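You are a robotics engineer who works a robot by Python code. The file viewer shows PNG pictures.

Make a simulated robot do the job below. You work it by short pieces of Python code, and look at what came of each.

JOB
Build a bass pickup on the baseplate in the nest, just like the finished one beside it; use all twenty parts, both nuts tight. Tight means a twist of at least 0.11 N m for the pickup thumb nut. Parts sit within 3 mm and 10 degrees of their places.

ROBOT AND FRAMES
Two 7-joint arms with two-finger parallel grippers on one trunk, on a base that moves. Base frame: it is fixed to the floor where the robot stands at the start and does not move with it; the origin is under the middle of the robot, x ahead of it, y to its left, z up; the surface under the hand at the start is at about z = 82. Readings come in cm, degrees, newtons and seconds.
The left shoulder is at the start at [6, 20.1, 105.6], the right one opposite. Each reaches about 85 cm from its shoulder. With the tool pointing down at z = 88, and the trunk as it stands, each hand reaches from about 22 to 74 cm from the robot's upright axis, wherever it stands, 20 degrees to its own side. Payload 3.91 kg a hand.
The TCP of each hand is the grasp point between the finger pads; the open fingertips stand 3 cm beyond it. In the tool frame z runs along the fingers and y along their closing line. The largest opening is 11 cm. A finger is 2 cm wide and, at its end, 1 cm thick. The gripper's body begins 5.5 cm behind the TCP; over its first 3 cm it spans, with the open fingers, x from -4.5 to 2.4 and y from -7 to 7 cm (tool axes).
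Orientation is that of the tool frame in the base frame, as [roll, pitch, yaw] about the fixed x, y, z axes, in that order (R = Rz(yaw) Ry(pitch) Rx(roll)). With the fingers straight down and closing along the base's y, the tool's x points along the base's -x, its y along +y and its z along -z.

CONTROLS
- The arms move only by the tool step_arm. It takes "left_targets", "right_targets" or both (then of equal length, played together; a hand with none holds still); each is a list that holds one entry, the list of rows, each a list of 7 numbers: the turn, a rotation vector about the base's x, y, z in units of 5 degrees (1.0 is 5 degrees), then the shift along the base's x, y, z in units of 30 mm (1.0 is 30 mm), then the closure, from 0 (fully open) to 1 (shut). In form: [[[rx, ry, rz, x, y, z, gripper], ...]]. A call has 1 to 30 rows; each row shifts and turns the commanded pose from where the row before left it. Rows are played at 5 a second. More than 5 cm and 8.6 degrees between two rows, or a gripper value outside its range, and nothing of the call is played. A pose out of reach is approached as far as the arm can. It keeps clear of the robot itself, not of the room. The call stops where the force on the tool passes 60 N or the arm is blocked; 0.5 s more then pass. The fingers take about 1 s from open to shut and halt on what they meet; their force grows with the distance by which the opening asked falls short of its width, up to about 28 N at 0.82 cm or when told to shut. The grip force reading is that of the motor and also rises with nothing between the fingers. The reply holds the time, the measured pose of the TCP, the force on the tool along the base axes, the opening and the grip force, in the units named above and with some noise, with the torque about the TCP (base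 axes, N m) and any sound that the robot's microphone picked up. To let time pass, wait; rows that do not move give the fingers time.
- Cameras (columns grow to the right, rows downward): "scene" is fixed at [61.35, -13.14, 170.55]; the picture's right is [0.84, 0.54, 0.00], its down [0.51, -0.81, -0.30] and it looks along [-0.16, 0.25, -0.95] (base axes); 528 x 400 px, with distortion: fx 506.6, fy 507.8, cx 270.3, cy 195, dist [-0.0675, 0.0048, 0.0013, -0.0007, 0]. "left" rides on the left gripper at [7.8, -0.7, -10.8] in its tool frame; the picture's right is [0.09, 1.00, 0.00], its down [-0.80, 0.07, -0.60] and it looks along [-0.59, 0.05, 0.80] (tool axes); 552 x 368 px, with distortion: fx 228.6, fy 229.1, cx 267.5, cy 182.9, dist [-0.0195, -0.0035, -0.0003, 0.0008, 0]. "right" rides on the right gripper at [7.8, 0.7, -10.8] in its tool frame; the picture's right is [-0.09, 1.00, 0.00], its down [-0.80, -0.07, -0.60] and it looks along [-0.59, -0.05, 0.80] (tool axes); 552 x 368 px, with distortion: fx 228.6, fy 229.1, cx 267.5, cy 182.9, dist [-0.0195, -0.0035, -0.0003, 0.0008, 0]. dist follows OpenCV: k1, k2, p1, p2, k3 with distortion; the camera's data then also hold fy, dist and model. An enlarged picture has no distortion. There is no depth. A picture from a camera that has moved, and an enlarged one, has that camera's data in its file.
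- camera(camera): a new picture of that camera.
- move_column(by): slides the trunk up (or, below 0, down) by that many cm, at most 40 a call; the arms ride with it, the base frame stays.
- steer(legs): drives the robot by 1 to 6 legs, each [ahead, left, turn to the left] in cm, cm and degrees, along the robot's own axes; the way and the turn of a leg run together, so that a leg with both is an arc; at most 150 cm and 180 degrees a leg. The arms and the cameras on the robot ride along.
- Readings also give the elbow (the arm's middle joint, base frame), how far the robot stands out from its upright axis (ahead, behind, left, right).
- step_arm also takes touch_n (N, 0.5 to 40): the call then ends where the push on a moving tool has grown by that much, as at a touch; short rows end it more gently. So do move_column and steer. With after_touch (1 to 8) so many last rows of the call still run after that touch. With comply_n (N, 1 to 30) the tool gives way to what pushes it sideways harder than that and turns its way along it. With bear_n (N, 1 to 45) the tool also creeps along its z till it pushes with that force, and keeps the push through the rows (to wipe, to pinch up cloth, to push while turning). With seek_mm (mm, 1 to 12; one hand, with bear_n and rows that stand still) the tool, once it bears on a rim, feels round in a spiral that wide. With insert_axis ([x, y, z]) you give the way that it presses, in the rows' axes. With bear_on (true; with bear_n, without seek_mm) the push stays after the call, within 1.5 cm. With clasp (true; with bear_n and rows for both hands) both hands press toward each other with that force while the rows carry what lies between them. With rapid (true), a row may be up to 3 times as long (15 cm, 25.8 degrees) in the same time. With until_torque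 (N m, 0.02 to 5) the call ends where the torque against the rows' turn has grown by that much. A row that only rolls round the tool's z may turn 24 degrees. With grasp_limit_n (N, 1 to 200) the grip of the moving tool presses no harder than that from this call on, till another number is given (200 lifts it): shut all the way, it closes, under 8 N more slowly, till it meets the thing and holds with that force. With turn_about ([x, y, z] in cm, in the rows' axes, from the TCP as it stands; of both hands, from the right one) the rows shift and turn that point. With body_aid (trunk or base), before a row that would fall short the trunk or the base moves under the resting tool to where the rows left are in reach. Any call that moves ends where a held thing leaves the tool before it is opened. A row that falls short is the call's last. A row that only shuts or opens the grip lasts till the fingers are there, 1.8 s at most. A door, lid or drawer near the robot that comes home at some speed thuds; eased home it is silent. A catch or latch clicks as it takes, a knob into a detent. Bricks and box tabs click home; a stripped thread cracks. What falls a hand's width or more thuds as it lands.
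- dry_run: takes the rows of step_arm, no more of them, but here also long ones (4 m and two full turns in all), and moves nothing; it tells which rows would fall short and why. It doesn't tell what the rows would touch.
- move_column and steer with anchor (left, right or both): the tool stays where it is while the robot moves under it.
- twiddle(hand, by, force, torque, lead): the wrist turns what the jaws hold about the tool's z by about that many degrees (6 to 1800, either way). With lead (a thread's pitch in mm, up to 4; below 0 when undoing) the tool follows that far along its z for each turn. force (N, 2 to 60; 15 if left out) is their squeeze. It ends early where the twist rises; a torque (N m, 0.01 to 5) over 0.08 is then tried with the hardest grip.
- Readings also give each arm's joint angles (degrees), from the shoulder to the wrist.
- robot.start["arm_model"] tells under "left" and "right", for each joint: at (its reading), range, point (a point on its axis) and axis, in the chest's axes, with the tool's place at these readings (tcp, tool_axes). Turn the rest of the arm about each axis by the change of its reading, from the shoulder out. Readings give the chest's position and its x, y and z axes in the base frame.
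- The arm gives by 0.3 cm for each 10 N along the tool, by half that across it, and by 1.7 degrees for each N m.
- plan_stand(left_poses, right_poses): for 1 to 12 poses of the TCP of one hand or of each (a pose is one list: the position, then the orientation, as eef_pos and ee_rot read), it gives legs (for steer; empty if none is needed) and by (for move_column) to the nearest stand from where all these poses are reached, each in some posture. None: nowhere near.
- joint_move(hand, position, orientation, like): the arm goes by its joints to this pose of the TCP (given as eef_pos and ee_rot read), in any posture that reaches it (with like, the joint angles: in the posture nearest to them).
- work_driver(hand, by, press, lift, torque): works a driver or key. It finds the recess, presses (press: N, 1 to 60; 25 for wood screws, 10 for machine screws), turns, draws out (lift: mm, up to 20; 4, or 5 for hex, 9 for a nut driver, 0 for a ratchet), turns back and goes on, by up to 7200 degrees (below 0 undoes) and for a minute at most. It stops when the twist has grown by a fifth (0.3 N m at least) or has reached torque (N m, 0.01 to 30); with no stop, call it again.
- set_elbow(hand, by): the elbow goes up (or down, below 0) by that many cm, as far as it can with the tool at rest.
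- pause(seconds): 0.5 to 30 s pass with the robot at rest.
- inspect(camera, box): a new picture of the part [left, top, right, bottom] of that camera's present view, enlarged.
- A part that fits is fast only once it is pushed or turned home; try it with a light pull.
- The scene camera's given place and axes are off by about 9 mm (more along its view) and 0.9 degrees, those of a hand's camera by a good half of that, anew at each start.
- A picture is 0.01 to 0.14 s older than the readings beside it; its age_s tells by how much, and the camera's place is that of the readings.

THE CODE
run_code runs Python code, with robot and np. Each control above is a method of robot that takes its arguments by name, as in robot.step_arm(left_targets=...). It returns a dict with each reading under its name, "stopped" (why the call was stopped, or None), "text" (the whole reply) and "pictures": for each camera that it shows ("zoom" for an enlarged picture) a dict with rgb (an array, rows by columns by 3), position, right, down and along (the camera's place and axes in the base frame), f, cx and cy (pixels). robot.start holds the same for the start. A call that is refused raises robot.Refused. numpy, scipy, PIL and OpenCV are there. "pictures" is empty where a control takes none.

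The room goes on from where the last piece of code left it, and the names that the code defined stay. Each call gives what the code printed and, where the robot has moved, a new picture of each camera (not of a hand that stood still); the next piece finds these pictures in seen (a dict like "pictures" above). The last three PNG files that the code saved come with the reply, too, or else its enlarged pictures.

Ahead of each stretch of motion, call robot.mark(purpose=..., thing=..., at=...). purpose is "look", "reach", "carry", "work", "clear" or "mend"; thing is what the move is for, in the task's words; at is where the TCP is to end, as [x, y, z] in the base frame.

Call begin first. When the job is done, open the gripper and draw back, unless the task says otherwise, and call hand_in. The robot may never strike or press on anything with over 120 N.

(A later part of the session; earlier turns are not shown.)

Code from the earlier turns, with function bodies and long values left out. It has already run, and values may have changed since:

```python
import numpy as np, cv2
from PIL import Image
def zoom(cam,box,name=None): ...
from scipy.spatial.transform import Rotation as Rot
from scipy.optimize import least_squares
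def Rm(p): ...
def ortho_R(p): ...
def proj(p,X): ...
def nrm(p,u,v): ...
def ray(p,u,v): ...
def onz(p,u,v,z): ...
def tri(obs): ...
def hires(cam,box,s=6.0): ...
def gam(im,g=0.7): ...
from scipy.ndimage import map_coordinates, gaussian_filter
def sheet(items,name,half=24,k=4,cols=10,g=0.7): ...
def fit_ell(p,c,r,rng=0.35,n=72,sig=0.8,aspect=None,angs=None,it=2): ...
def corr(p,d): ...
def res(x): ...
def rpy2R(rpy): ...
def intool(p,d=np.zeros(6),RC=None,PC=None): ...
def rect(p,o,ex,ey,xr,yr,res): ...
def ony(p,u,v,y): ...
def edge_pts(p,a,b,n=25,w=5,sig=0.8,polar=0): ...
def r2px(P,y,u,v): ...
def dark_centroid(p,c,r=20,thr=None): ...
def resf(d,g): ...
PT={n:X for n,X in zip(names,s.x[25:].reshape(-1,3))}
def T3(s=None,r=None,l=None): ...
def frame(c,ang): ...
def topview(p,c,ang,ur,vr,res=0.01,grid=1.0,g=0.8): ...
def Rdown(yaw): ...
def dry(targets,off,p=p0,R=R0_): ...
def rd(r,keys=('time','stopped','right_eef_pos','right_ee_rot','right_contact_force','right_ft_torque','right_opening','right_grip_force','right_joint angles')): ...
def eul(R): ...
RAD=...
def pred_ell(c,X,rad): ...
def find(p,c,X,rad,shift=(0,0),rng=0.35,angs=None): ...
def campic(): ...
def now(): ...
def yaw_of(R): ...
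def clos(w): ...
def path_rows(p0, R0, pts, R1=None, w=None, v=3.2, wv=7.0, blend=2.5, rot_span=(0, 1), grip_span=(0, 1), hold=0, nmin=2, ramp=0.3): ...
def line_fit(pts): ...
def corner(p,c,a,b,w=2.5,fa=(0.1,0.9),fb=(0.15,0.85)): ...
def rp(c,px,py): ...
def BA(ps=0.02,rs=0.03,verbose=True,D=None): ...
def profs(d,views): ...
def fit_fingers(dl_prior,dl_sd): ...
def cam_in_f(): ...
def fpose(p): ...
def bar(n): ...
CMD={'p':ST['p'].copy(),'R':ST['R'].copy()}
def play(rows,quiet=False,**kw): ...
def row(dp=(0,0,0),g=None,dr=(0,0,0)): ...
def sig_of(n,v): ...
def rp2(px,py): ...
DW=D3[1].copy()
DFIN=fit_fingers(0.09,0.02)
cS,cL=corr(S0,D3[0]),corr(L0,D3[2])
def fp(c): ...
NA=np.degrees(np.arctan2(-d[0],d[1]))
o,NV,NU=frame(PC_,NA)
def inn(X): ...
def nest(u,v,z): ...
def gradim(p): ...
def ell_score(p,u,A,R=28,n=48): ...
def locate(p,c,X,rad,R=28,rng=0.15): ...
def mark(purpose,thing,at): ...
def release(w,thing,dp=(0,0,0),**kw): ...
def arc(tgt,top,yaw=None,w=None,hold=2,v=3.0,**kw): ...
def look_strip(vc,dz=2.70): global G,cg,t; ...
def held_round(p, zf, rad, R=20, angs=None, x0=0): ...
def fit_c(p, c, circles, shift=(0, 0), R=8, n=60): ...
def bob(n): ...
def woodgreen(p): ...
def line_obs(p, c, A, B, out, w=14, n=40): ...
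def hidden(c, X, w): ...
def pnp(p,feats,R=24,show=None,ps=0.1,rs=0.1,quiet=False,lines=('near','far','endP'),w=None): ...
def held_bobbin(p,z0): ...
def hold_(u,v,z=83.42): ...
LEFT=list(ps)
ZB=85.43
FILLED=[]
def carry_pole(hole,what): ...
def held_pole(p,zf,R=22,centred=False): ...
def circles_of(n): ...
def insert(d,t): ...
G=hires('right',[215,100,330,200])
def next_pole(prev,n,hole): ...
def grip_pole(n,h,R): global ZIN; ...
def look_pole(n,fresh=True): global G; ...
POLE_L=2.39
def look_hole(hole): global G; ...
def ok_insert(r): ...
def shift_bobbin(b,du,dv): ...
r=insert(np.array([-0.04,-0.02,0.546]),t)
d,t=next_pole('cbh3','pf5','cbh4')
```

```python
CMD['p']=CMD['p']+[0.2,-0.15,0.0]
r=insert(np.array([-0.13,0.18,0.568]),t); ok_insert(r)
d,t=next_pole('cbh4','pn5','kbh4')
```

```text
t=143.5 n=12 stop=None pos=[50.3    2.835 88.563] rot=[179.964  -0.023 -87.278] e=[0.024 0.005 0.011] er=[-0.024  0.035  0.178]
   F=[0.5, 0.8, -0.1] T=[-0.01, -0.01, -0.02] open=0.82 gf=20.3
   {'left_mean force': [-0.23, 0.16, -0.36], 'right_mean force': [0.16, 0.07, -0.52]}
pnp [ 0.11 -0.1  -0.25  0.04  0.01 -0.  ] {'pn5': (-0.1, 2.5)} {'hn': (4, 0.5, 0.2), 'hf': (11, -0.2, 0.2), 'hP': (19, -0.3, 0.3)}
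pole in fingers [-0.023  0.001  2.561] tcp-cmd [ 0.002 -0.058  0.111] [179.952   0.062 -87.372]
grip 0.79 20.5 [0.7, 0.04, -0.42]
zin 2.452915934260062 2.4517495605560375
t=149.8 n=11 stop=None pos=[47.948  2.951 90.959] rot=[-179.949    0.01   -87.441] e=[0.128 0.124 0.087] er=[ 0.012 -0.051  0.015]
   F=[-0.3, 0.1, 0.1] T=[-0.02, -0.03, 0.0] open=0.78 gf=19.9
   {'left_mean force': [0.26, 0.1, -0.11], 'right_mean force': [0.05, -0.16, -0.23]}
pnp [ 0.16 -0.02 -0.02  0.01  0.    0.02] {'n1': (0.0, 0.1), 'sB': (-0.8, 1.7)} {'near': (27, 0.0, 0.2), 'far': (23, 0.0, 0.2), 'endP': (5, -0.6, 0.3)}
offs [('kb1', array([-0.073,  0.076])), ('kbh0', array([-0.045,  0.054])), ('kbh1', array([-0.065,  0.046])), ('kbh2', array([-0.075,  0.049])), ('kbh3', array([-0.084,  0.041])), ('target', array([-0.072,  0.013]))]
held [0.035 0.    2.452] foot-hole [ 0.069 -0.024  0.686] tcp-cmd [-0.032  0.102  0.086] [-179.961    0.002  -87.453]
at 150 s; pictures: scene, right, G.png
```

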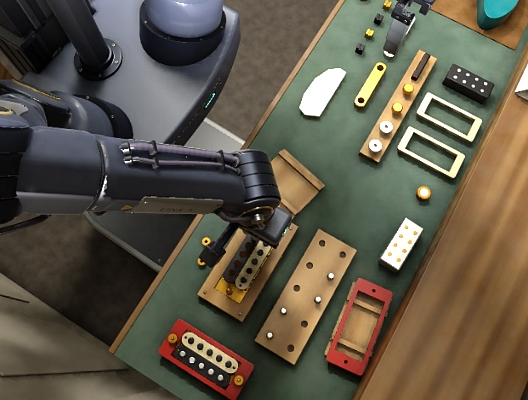

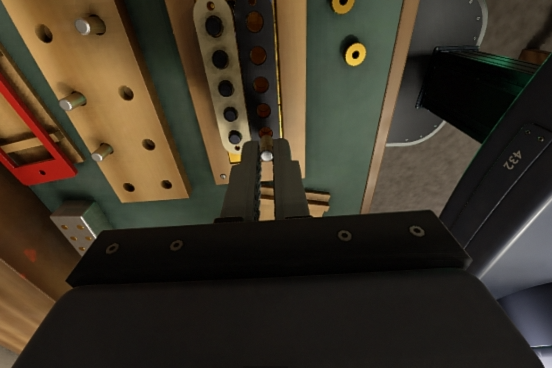

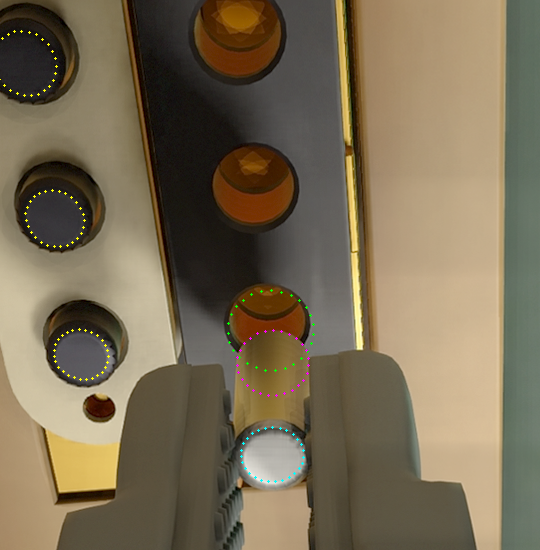

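```python
shift_bobbin('kb',-0.07,0.048)
r=insert(np.array([0.14,-0.06,0.686]),t); ok_insert(r)
d,t=next_pole('kbh4','pf4','kbh3')
```

```text
t=152.4 n=12 stop=None pos=[47.94   2.781 88.378] rot=[179.954   0.014 -87.444] e=[ 0.055  0.091 -0.056] er=[0.012 0.047 0.012]
   F=[-0.5, 0.2, -0.3] T=[0.0, -0.03, 0.01] open=0.78 gf=19.9
   {'left_mean force': [0.16, 0.4, 0.0], 'right_mean force': [-0.34, -0.53, -0.13]}
pnp [-0.   -0.01 -0.09  0.02 -0.04  0.04] {'pf4': (0.6, -0.5)} {'hn': (17, -0.0, 0.6), 'hf': (2, -0.9, 0.0)}
pole in fingers [-0.187  0.048  2.515] tcp-cmd [ 0.076 -0.175  0.065] [179.747   0.011 -87.336]
grip 0.81 20.7 [0.05, -0.06, 0.26]
zin 2.436153044871162 2.441691826922697
t=159.4 n=13 stop=None pos=[47.977  0.892 90.858] rot=[179.92    0.236 -87.41 ] e=[ 0.031 -0.069 -0.004] er=[0.232 0.091 0.046]
   F=[0.2, 0.7, -0.2] T=[-0.01, -0.02, -0.01] open=0.82 gf=13.0
   {'left_mean force': [-0.15, -0.16, 0.04], 'right_mean force': [-0.14, -0.05, -0.18]}
pnp [ 0.01  0.09 -0.01 -0.01 -0.02  0.02] {'n1': (-0.1, -0.1), 'n2': (-0.1, 0.2)} {'near': (27, 0.2, 0.3), 'far': (28, 0.0, 0.2), 'endP': (1, -1.6, 0.0)}
offs [('kb1', array([-0.057,  0.009])), ('kbh0', array([-0.043,  0.006])), ('kbh1', array([-0.055,  0.006])), ('kbh2', array([-0.062, -0.006])), ('target', array([-0.077, -0.007]))]
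held [0.255 0.    2.442] foot-hole [-0.239  0.017  0.662] tcp-cmd [ 0.023 -0.003  0.063] [179.924   0.243 -87.436]
at 159 s; pictures: scene, right, G.png
```

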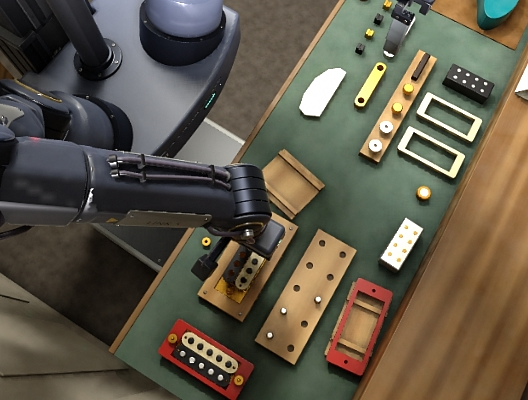

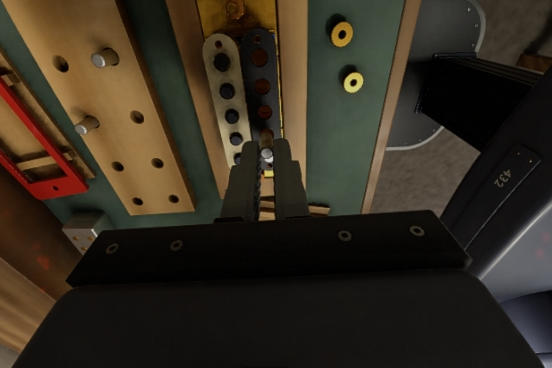

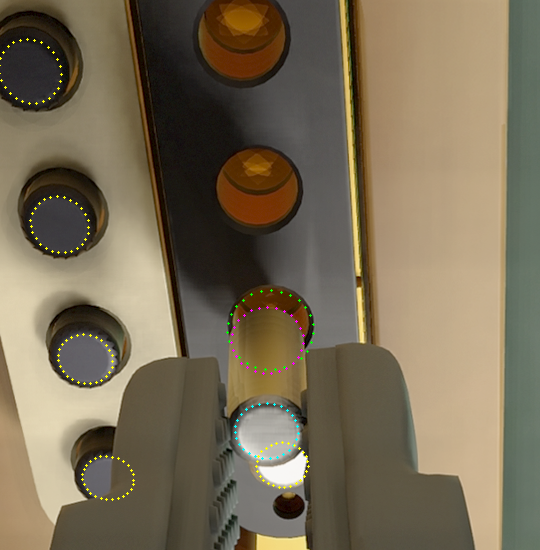

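```python
shift_bobbin('kb',-0.055,0.0)
r=insert(np.array([-0.165,0.02,0.662]),t); ok_insert(r)
def look_pole(n,fresh=True):
    global G
    if fresh: G=hires('right',[170,95,400,225] if n[1]=='f' else [140,95,370,225])
    cg=pnp(G,LEFT,lines=('hn','hf','hP')); t,R=fp(cg); zin=t[2]-PT[n][2]; h,it=held_pole(G,zin); h2=R.T@(PT[n]-t)
    print('pole in fingers',h,h2,'tcp-cmd',t-CMD['p'],eul(R))
    q=intool(G,DFIN); sheet([(G,proj(q,h),pred_ell(q,h,.35)[1],n)],'sh.png',half=70,k=2,cols=1,g=0.6)
    return h,R
d,t=next_pole('kbh3','pf3','kbh2')
```

```text
t=162.4 n=12 stop=None pos=[47.824  1.223 88.489] rot=[-179.99     0.237  -87.409] e=[-0.095  0.098  0.032] er=[0.237 0.001 0.047]
   F=[1.9, -1.4, -0.7] T=[-0.01, -0.03, 0.01] open=0.82 gf=12.3
   {'left_mean force': [-0.06, -0.2, -0.11], 'right_mean force': [1.03, -0.67, -0.25]}
pnp [ 0.06 -0.03 -0.07  0.02 -0.    0.03] {'pf3': (0.9, -0.5)} {'hn': (17, -0.0, 0.4), 'hf': (1, -1.6, 0.0)}
pole in fingers [ 0.099 -0.089  2.467] [ 0.105 -0.079  2.466] tcp-cmd [-0.079  0.101  0.017] [179.9    -0.005 -87.398]
grip 0.81 20.3 [0.38, 0.5, -0.24]
zin 2.486248857621888 2.471749314573133
t=170.3 n=12 stop=None pos=[48.141 -0.681 90.889] rot=[179.96   -0.053 -87.364] e=[ 0.116  0.211 -0.003] er=[-0.055  0.038  0.092]
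   F=[0.7, 0.3, -0.5] T=[-0.01, 0.01, -0.01] open=0.8 gf=20.5
   {'left_mean force': [0.12, 0.28, 0.13], 'right_mean force': [0.19, -0.06, -0.44]}
pnp [ 0.07 -0.11 -0.03  0.01 -0.    0.01] {'n1': (-0.0, -0.3), 'n2': (-0.0, 0.2)} {'near': (28, 0.0, 0.2), 'far': (29, 0.1, 0.2)}
offs [('kb1', array([ 0.086, -0.007])), ('kbh0', array([0.081, 0.008])), ('kbh1', array([0.068, 0.   ])), ('target', array([ 0.064, -0.007]))]
held [0.07  0.    2.472] foot-hole [0.03  0.04  0.558] tcp-cmd [ 0.039  0.107 -0.042] [179.953  -0.065 -87.376]
at 170 s; pictures: scene, right, sh.png, G.png
```

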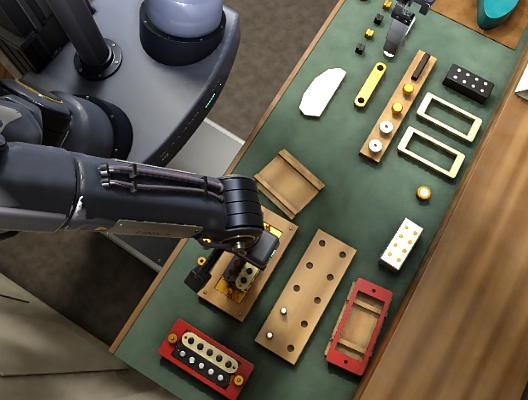

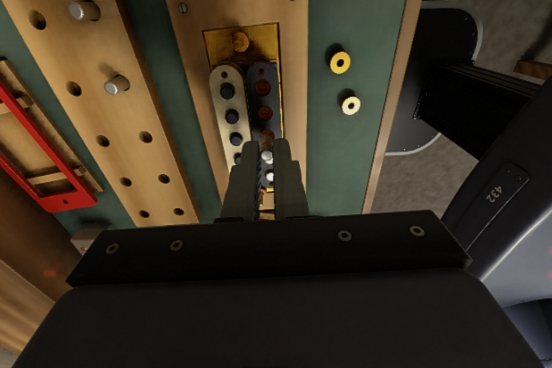

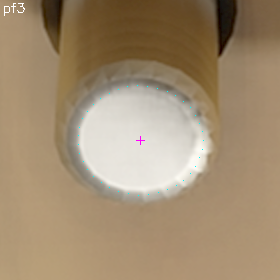

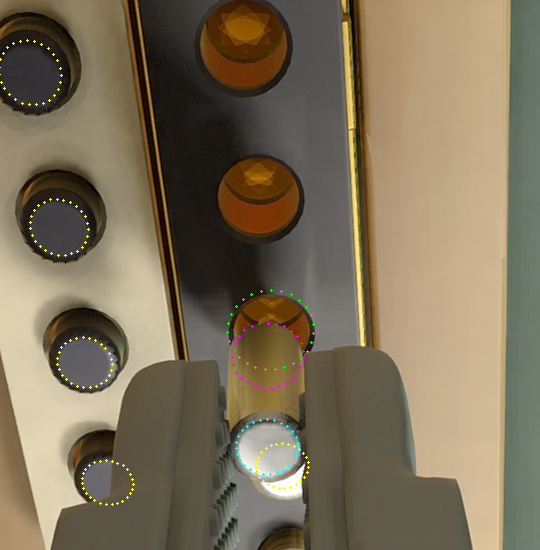

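```python
shift_bobbin('kb',0.065,0.0)
r=insert(np.array([-0.03,0.04,0.558]),t); ok_insert(r)
d,t=next_pole('kbh2','pn2','kbh1')
```

```text
t=172.9 n=12 stop=None pos=[48.041 -0.816 88.568] rot=[-179.982    0.082  -87.362] e=[0.057 0.049 0.006] er=[ 0.082 -0.014  0.093]
   F=[1.0, 0.9, 0.1] T=[0.01, -0.04, 0.0] open=0.8 gf=19.8
   {'left_mean force': [0.68, 0.32, -0.44], 'right_mean force': [-0.19, 0.78, -0.18]}
pnp [ 0.05 -0.02 -0.09  0.01  0.02  0.  ] {'pn2': (-2.0, -0.3)} {'hn': (4, 0.6, 0.1), 'hf': (17, -0.0, 0.2)}
pole in fingers [0.103 0.001 2.584] [ 0.107 -0.02   2.584] tcp-cmd [-0.019  0.101  0.134] [179.861   0.125 -87.441]
grip 0.82 18.9 [0.05, 0.31, 0.04]
zin 2.4955371762877263 2.4773223057726357
t=179.4 n=11 stop=None pos=[48.002 -2.579 91.01 ] rot=[179.835  -0.039 -87.323] e=[-0.096  0.046  0.112] er=[-0.046  0.164  0.133]
   F=[0.5, 0.0, -0.3] T=[0.01, 0.0, -0.01] open=0.82 gf=18.9
   {'left_mean force': [-0.13, 0.23, -0.27], 'right_mean force': [-0.01, -0.02, -0.01]}
pnp [ 0.05  0.01  0.02  0.   -0.01  0.04] {'n1': (-0.1, 0.2), 'n2': (-0.1, 0.4), 'sC': (0.3, -1.9), 'sD': (-4.0, -0.7)} {'near': (25, 0.0, 0.2), 'far': (28, 0.2, 0.2)}
offs [('kb1', array([-0.059, -0.06 ])), ('kbh0', array([-0.046, -0.048])), ('target', array([-0.059, -0.052]))]
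held [0.02  0.    2.477] foot-hole [ 0.053 -0.157  0.7  ] tcp-cmd [-0.144  0.07   0.1  ] [179.815  -0.038 -87.36 ]
at 179 s; pictures: scene, right, sh.png, G.png
```

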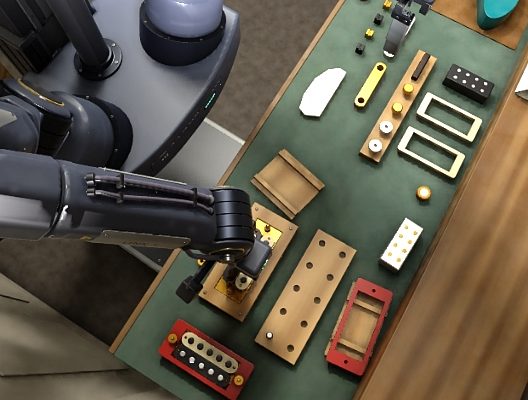

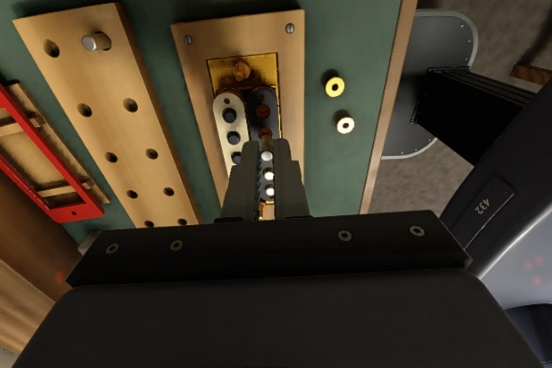

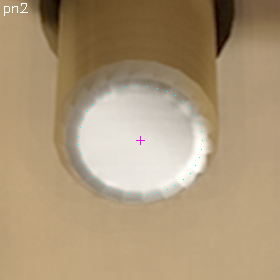

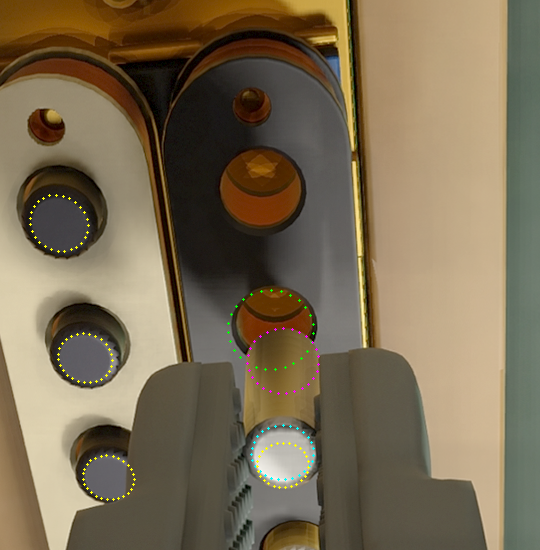

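```python
shift_bobbin('kb',-0.05,-0.05)
r=insert(np.array([0.10,-0.10,0.70]),t); ok_insert(r)
d,t=next_pole('kbh1','pn1','kbh0')
```

```text
t=182.2 n=13 stop=None pos=[48.256 -2.613 88.429] rot=[179.867   0.102 -87.319] e=[0.054 0.108 0.009] er=[0.096 0.137 0.138]
   F=[-0.6, 0.1, -0.3] T=[-0.02, 0.03, -0.03] open=0.82 gf=18.8
   {'left_mean force': [0.17, 0.19, 0.32], 'right_mean force': [0.06, -0.22, 0.0]}
pnp [ 0.06 -0.02 -0.06  0.    0.01  0.01] {'pn1': (-0.5, -0.3)} {'hn': (3, 0.5, 0.0), 'hf': (14, 0.0, 0.1)}
pole in fingers [ 0.163 -0.063  2.451] [ 0.164 -0.067  2.451] tcp-cmd [-0.076  0.16   0.001] [-179.968    0.012  -87.319]
grip 0.85 13.3 [0.44, -0.39, 2.15]
zin 2.5115718048676285 2.486943082920577
t=189.2 n=11 stop=None pos=[47.985 -4.432 90.926] rot=[179.982  -0.006 -87.365] e=[-0.141  0.044  0.019] er=[-0.006  0.018  0.091]
   F=[-0.7, 0.3, -0.4] T=[0.0, 0.01, 0.01] open=0.85 gf=13.1
   {'left_mean force': [-0.14, -0.13, -0.13], 'right_mean force': [-0.34, 0.22, -0.57]}
pnp [-0.03  0.02  0.04 -0.   -0.01  0.03] {'n1': (0.0, 0.2), 'n2': (0.0, 0.5), 'sC': (0.0, -1.2), 'sD': (-2.2, -1.2)} {'near': (22, -0.1, 0.2), 'far': (27, 0.2, 0.1)}
offs [('kb1', array([-0.033,  0.072])), ('target', array([-0.007,  0.078]))]
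held [0.    0.    2.487] foot-hole [ 0.087 -0.106  0.595] tcp-cmd [-0.107  0.083 -0.005] [179.971  -0.001 -87.389]
at 189 s; pictures: scene, right, sh.png, G.png
```

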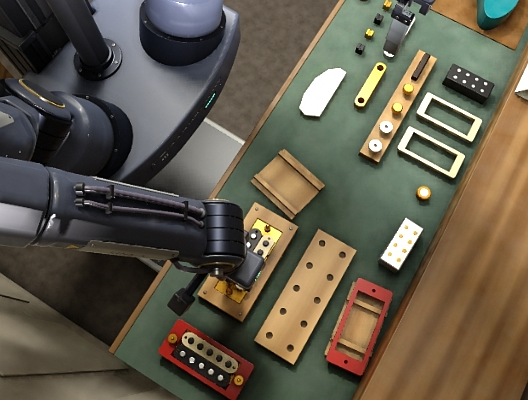

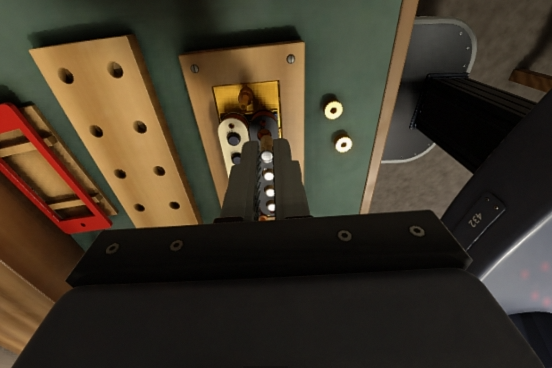

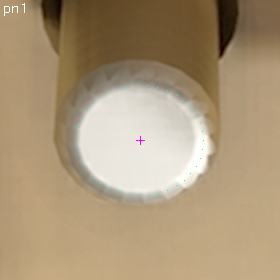

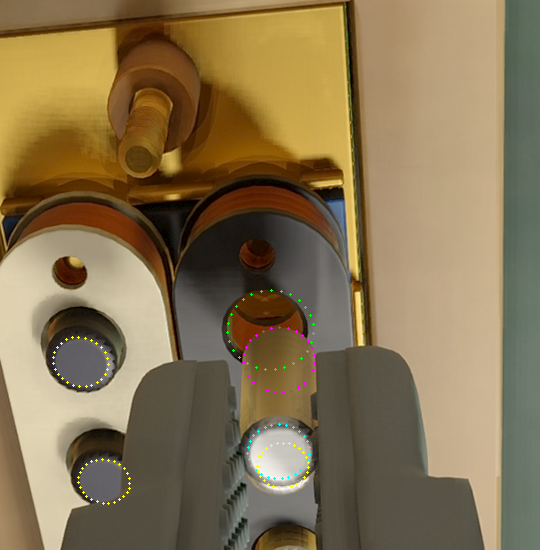

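```python
r=insert(np.array([0.095,-0.17,0.595]),t); ok_insert(r)
r=release(1.36,'pole piece'); FILLED.append('kbh0')
RC_=(PT['rh1']+PT['rh2'])/2; d=PT['rh1']-PT['rh2']; RA=np.degrees(np.arctan2(-d[0],d[1])); _,RV,RU=frame(RC_,RA); print(RC_,RA,np.linalg.norm(d))
def inr(X): X=np.array(X)-RC_; return np.array([X@RU,X@RV,X[2]+RC_[2]])
Wl=hires('right',[0,60,110,260]); cw=corr(Wl,DW)
Image.fromarray(gam(cv2.resize(Wl['rgb'],None,fx=0.7,fy=0.7,interpolation=cv2.INTER_AREA),0.55)).save('G.png')
Image.fromarray(np.vstack([topview(cS,[*RC_[:2],z],RA,(-8,9),(2,7),0.0125,g=0.7) for z in (82.03,83.93)])).save('t2.png')
```

```text
t=191.8 n=12 stop=None pos=[48.381 -4.451 88.629] rot=[179.908  -0.048 -87.433] e=[0.08  0.112 0.104] er=[-0.052  0.089  0.023]
   F=[0.8, -0.9, -0.9] T=[0.0, 0.02, 0.0] open=0.85 gf=13.4
   {'left_mean force': [0.31, 0.28, -0.13], 'right_mean force': [0.06, -0.35, -0.48]}
t=192.6 n=1 stop=None pos=[48.225 -4.512 88.52 ] rot=[179.879   0.107 -87.442] e=[-0.075  0.051 -0.006] er=[0.102 0.126 0.014]
   F=[-0.4, -0.1, 0.8] T=[0.01, -0.02, -0.01] open=1.3 gf=0.1
   {'left_mean force': [-0.18, 0.03, 0.09], 'right_mean force': [0.26, 0.2, -0.17]}
[70.737  0.136 83.929] 8.68337125704793 12.595924153590774
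at 193 s; pictures: scene, right, G.png, t2.png
```

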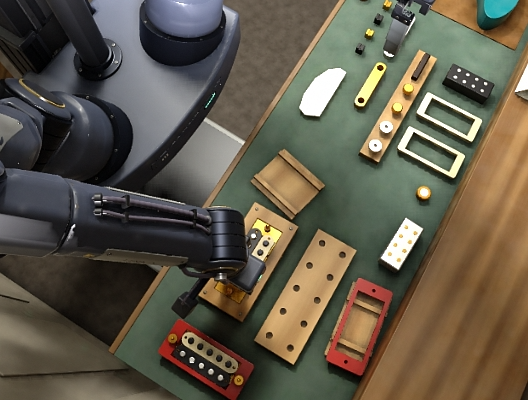

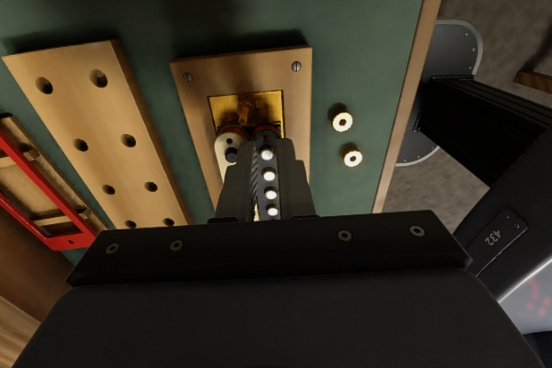

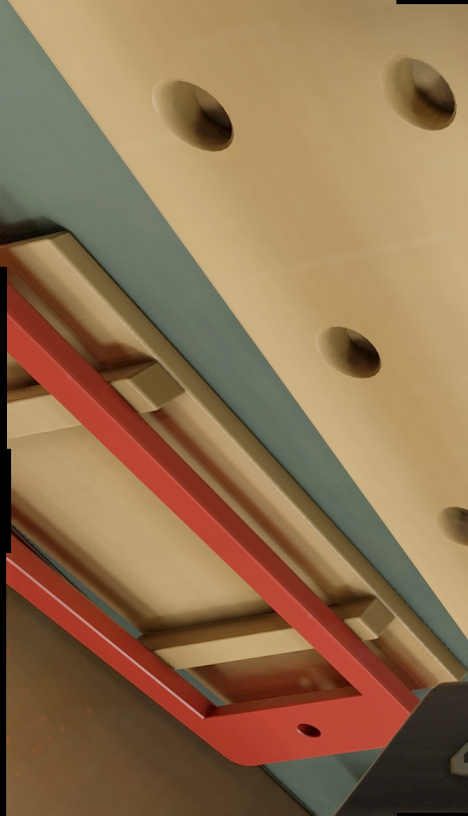

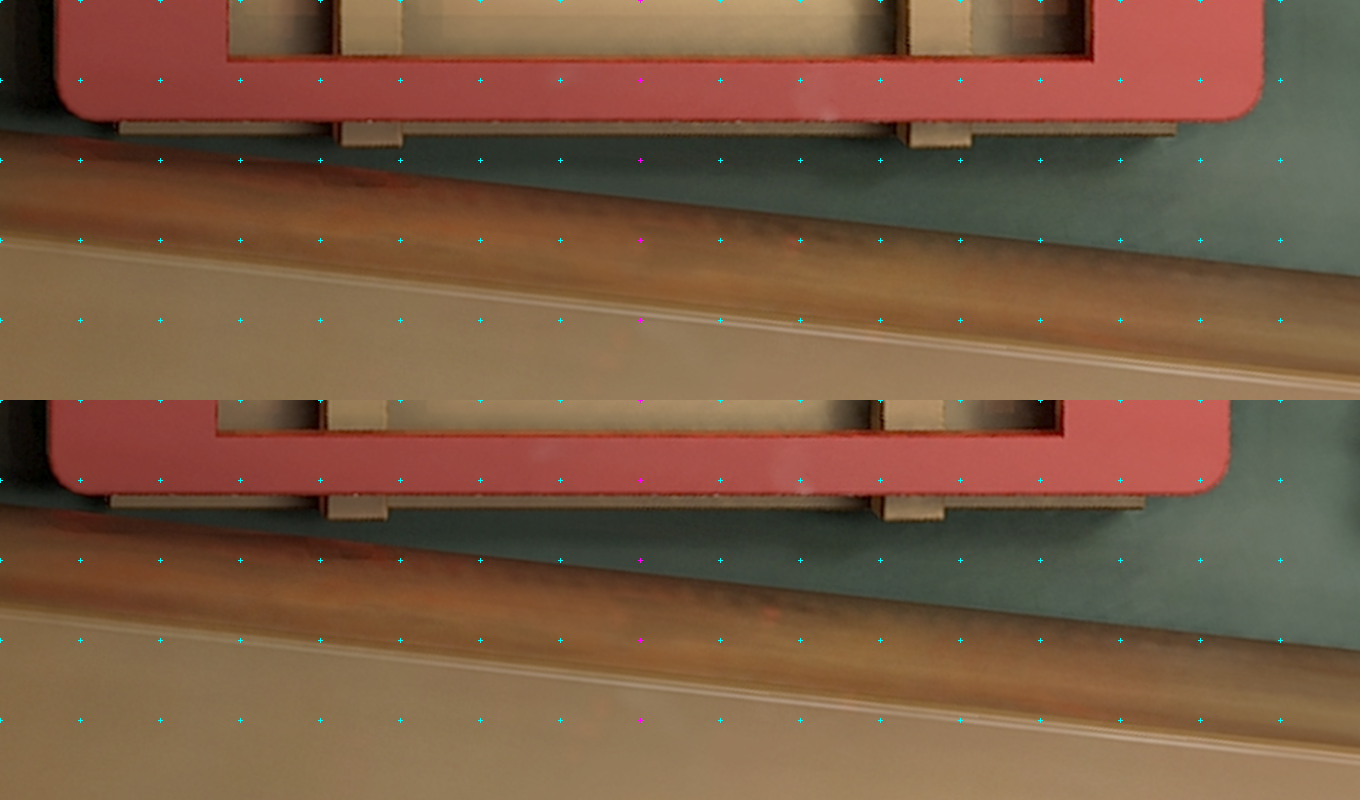

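```python
def ring(u,v,z): q=RC_+u*RU+v*RV; q[2]=z; return q
CMD['p']=CMD['p']+[-0.03,0.06,0.02]
tgt=ring(5.6,-0.65,88.0); mark('reach','red mounting ring',ring(5.6,0,86.4))
rows=arc(tgt,90.6,RA-90,w=6.72,blend=1.8,v=3.0,hold=4,grip_span=(0.15,0.55)); print(robot.dry_run(right_targets=[rows])['text'])
r=play(rows)
G=hires('right',[130,0,400,225]); Image.fromarray(gam(cv2.resize(G['rgb'],None,fx=0.7,fy=0.7,interpolation=cv2.INTER_AREA),0.55)).save('G.png')
ZS=hires('scene',[205,215,300,305]); Image.fromarray(ZS['rgb']).save('z1.png')
```

```text
every row is in reach
t=195.9 n=16 stop=None pos=[69.165  5.62  88.007] rot=[-179.959    0.294  -81.369] e=[-0.084  0.046  0.007] er=[ 0.297  0.004 -0.052]
   F=[0.2, 0.0, -0.3] T=[-0.01, -0.05, 0.0] open=6.67 gf=0.0
   {'left_mean force': [-0.01, -0.15, -0.34], 'right_mean force': [-0.19, 0.35, -0.02]}
at 196 s; pictures: scene, right, G.png, z1.png
```

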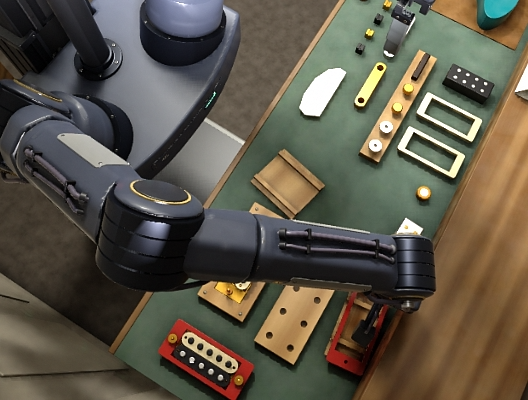

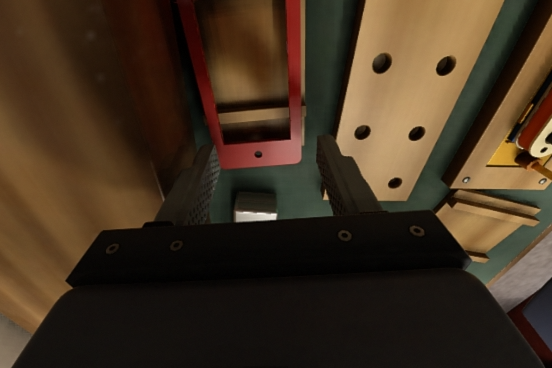

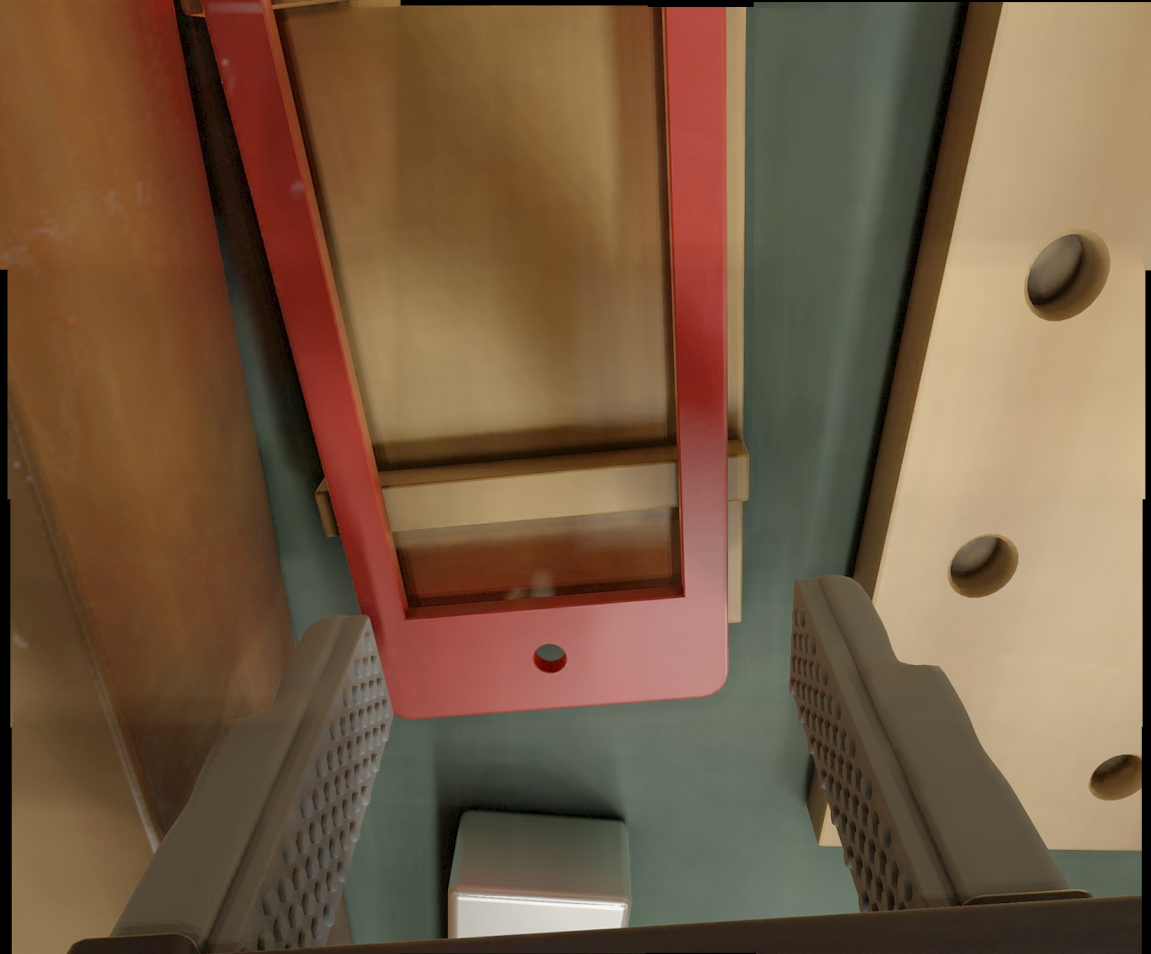

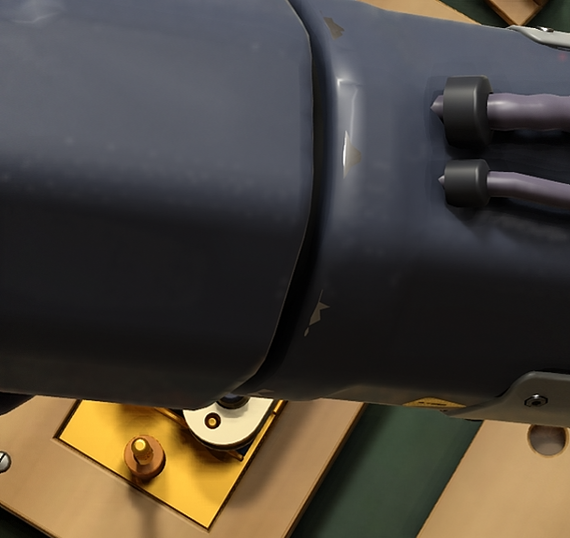

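```python
def redness(p):
    if '_red' not in p:
        f=gaussian_filter(p['rgb'].astype(np.float32),(0.8,0.8,0))+8; p['_red']=np.log(f[...,0]/f[...,1])
    return p['_red']
def ring_fit(p,s0,w_open,hw=3.17,ue=7.36):
    # ring pose in the finger frame: x,y,z of its centre top, yaw, pitch ; ring +u = tool -x, ring +v = tool -y
    q=intool(p,DFIN); red=redness(p); H,W=red.shape; s=np.array(s0,float)
    def T(s,P): P=np.atleast_2d(P); return s[:3]+(P*[-1,-1,1])@Rot.from_euler('zy',s[3:5],degrees=True).as_matrix().T
    ed=[([-2.5,hw,.03],[6.5,hw,.03],[0,1,0]),([-2.5,-hw,.03],[6.5,-hw,.03],[0,-1,0]),([ue,-2.5,.03],[ue,2.5,.03],[1,0,0])]
    for w in (25,8,4):
        ob=[]
        for k,(A,B,o) in enumerate(ed):
            A,B,o=map(np.array,(A,B,o))
            for f in np.linspace(0,1,40):
                X=A+f*(B-A); x=T(s,X)[0]
                if k<2 and abs(x[0])<1.5: continue
                u=proj(q,x); t_=proj(q,T(s,X+(B-A)*1e-3)[0])-u; t_/=np.linalg.norm(t_); nn=np.array([-t_[1],t_[0]])
                if (proj(q,T(s,X+.01*o)[0])-u)@nn<0: nn=-nn
                if not(w+12<u[0]<W-w-12 and w+25<u[1]<H-w-12): continue
                ss=np.arange(-w-5,w+5.01,.25); pr=sum(map_coordinates(red,(u+ss[:,None]*nn+j*t_).T[::-1],order=1) for j in(-2,0,2))/3
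                g=-np.gradient(gaussian_filter(pr,3)); g[:20]=0; g[-20:]=0; i=g.argmax()
                if pr[i-16:i-8].mean()-pr[i+8:i+16].mean()>0.2: ob.append((X,nn,u+ss[i]*nn,k))
        hx=T(s,[6.298,0,0])[0]; hc=proj(q,hx)+fit_c(p,q,[(hx,.295,(0,360))],R=min(w,14))
        X=np.array([o[0] for o in ob]);N=np.array([o[1] for o in ob]);U=np.array([o[2] for o in ob])
        f=lambda s:np.concatenate([((proj(q,T(s,X))-U)*N).sum(1)/2,(proj(q,T(s,[6.298,0,0]))[0]-hc)/1.0,[(s[4]-s0[4])/0.5]])
        so=least_squares(f,s,loss='cauchy',f_scale=1.0); s=so.x
    K=np.array([o[3] for o in ob]); print('ring',s,[(int((K==k).sum()),round(float(np.median(so.fun[:len(K)][K==k])*2),1)) for k in range(3)],so.fun[-3:-1].round(1))
    return s,T
cg=corr(G,DW); t,R=fp(cg); s0=list(R.T@(RC_-t))+[0,0]; print(s0)
s,T=ring_fit(G,s0,6.7)
# camera placed by the ring
c2=dict(cg); c2['position']=cg['position']+(RC_-(t+R@s[:3])); t2,_=fp(c2); print('tcp in ring frame',inr(t2))
k=1/0.7
for (a,b) in [(205,160),(240,350),(280,570)]: print('foot',inr(onz(c2,a*k,b*k,82.03)))
for z in (88.5,89,89.5): print('top',z,inr(onz(c2,22*k,440*k,z)),inr(onz(c2,103*k,700*k,z)),inr(onz(c2,155*k,845*k,z)))
```

```text
[np.float64(5.6784182706438955), np.float64(-0.7284058637236452), np.float64(4.049936355112257), 0, 0]
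ring [ 5.623 -0.691  3.928 -0.116 -0.009] [(29, -0.2), (28, 0.0), (40, 0.0)] [0.  1.3]
tcp in ring frame [ 5.603 -0.689 87.885]
foot [-1.472  4.285 82.03 ]
foot [ 1.139  4.589 82.03 ]
foot [ 5.015  5.05  82.03 ]
top 88.5 [ 0.517  4.829 88.5  ] [ 3.763  5.275 88.5  ] [ 6.204  5.512 88.5  ]
top 89 [ 0.385  4.52  89.   ] [ 3.472  4.945 89.   ] [ 5.793  5.17  89.   ]
top 89.5 [ 0.253  4.212 89.5  ] [ 3.181  4.614 89.5  ] [ 5.382  4.828 89.5  ]
at 196 s; pictures: none, as the robot has not moved
```

```python
rows=path_rows(CMD['p'],CMD['R'],[CMD['p']+0.64*RV+0.05*RU+[0,0,-0.62]],Rot.from_rotvec(np.radians([-0.1,0,0.1])).as_matrix()@CMD['R'],v=0.3,hold=2)
r=play(rows,touch_n=6)
G=hires('right',[170,20,360,200]); s,T=ring_fit(G,[5.67,-0.05,3.3,0,0],6.7)
```

```text
t=197.3 n=6 stop=None pos=[69.814  5.894 87.413] rot=[-179.96     0.263  -81.354] e=[-0.06   0.174  0.033] er=[ 0.366  0.    -0.138]
   F=[0.3, -0.4, -0.4] T=[0.01, 0.01, -0.02] open=6.67 gf=0.0
   {'left_mean force': [0.12, 0.12, -0.13], 'right_mean force': [-0.42, 0.16, -0.34]}
ring [ 5.739 -0.116  3.384  0.007 -0.214] [(27, 0.0), (24, 0.0), (40, -0.0)] [-0.3  1.3]
at 197 s; pictures: scene, right, 1036_zoom.png, 1037_zoom.png, 1038_zoom.png
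```

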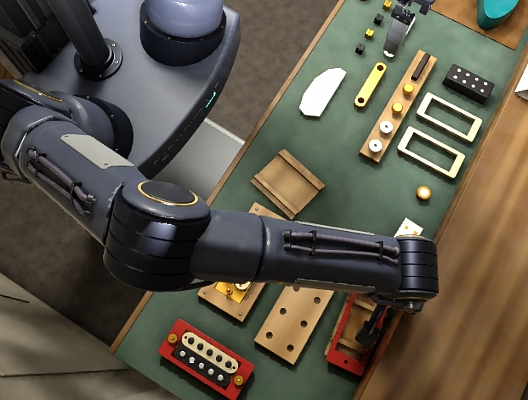

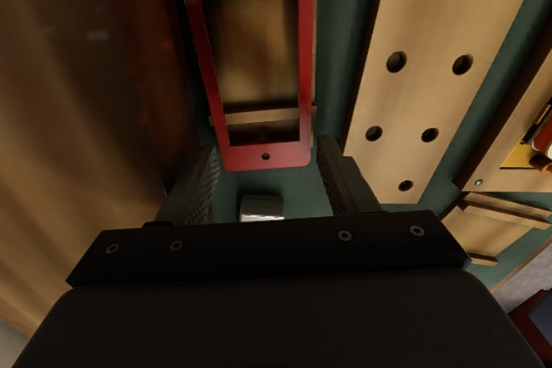

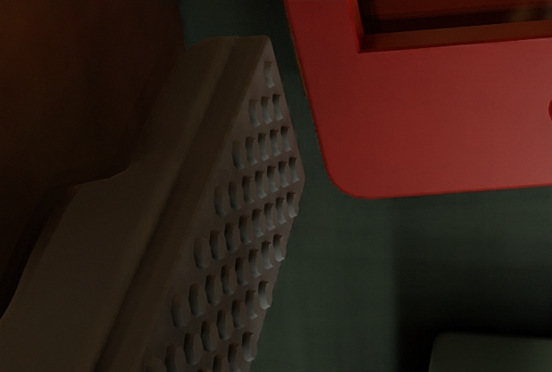

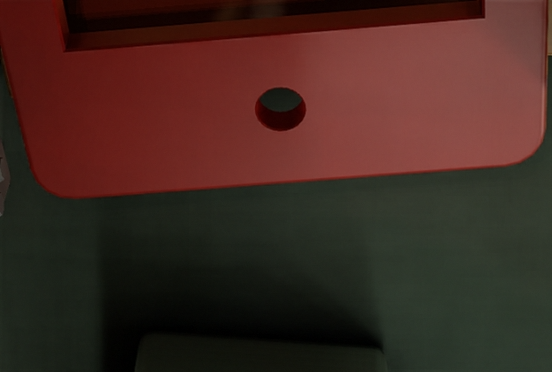

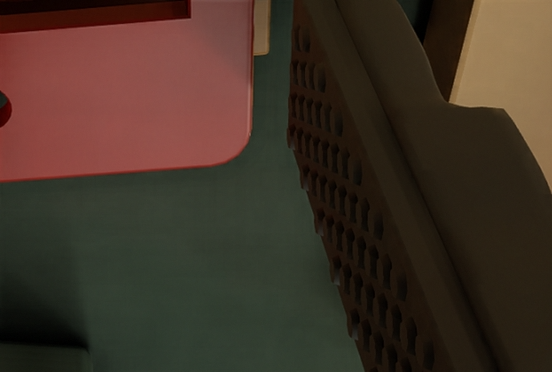

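```python
rows=[row(0.08*RV-0.05*RU+[0,0,-0.08]),row((0,0,-0.15))]+[row((0,0,-0.25))]*3+[row()]*2
r=play(rows,touch_n=6)
assert r['stopped'] is None and np.abs(r['right_mean force']).max()<2.5
r=play([row(g=1)]*2,grasp_limit_n=200)
G=hires('right',[170,20,360,200]); s,T=ring_fit(G,[5.68,0,2.4,0,0],6.3); SR=s.copy()
Image.fromarray(gam(cv2.resize(G['rgb'],None,fx=0.6,fy=0.6,interpolation=cv2.INTER_AREA),0.55)).save('G.png')
```

```text
t=198.9 n=7 stop=None pos=[69.912  5.698 86.328] rot=[-179.872    0.221  -81.289] e=[-0.049  0.016 -0.072] er=[ 0.338 -0.093 -0.072]
   F=[-0.2, -0.1, -0.3] T=[0.02, -0.01, 0.0] open=6.67 gf=0.1
   {'left_mean force': [0.3, 0.14, 0.29], 'right_mean force': [-0.61, 0.39, -0.05]}
t=200.1 n=2 stop=None pos=[69.958  5.818 86.349] rot=[179.951  -0.128 -81.28 ] e=[-0.002  0.136 -0.051] er=[-0.033  0.029 -0.064]
   F=[-0.2, -0.6, 0.5] T=[0.03, -0.04, 0.02] open=6.34 gf=27.7
   {'left_mean force': [-0.04, -0.13, -0.13], 'right_mean force': [-0.31, -0.29, 0.24]}
ring [ 5.657 -0.008  2.353 -0.088 -0.132] [(26, 0.2), (24, -0.1), (40, -0.0)] [-0.2  2.1]
at 200 s; pictures: scene, right, G.png
```

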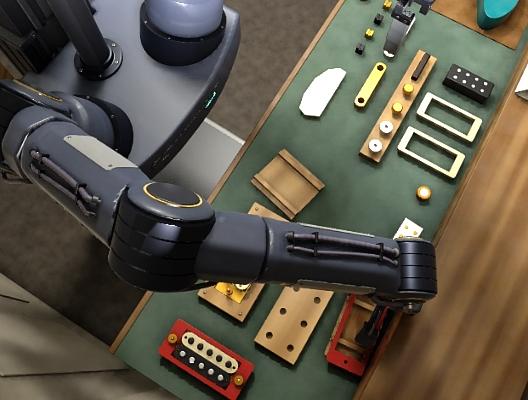

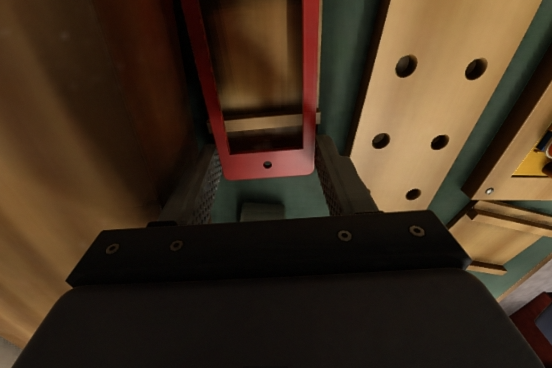

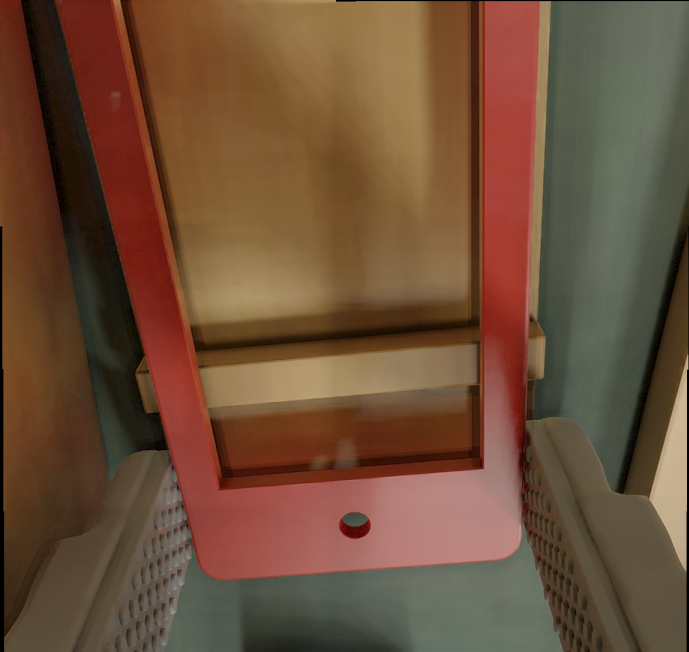

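```python
tgt=nest(5.63,0.0,90.8); mark('carry','red mounting ring',nest(5.63,0,87.55))
p=CMD['p']
rows=path_rows(p,CMD['R'],[p-1.3*RV+[0,0,2.2],[p[0]-5,p[1],91.4],[tgt[0]+1.5,tgt[1],91.4],tgt],Rdown(NA-90),v=2.2,blend=2.5,rot_span=(0.25,0.85),hold=4)
r=play(rows)
def look_ring():
    global G,cg,t,R,s,T,ZS
    G=hires('right',[150,0,410,225]); s,T=ring_fit(G,SR,6.3)
    cg=pnp(G,['n1','sA','sB'],rs=0.08); t,R=fp(cg); print('tcp',inn(t),eul(R),t-CMD['p'])
    print('ring holes (underside)',inn(t+R@T(s,[6.298,0,.4])[0]),inn(t+R@T(s,[-6.298,0,.4])[0]))
    Image.fromarray(gam(cv2.resize(G['rgb'],None,fx=0.7,fy=0.7,interpolation=cv2.INTER_AREA),0.55)).save('G.png')
    ZS=hires('scene',[195,245,283,311]); Image.fromarray(ZS['rgb']).save('z1.png')
look_ring()
```

```text
t=204.0 n=19 stop=None pos=[49.042  4.867 90.872] rot=[-179.969    0.038  -87.349] e=[ 0.113 -0.018  0.072] er=[ 0.04  -0.029  0.107]
   F=[0.0, -0.1, 0.3] T=[0.0, -0.02, -0.03] open=6.34 gf=28.0
   {'left_mean force': [-0.03, 0.11, -0.11], 'right_mean force': [-0.28, -0.04, -0.27]}
ring [ 5.646 -0.01   2.371 -0.168 -0.204] [(29, 0.1), (27, -0.0), (40, -0.2)] [0.3 2.3]
pnp [ 0.17 -0.16  0.28  0.01  0.03  0.02] {'n1': (2.9, -0.1), 'sA': (-4.0, 1.2), 'sB': (2.1, 1.6)} {'near': (18, -0.5, 0.1), 'far': (8, 0.3, 1.1)}
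tcp [ 5.666 -0.056 90.551] [179.993   0.031 -87.352] [-0.057  0.034 -0.249]
ring holes (underside) [ 6.321 -0.066 87.803] [-6.275 -0.006 87.751]
at 204 s; pictures: scene, right, G.png, z1.png
```

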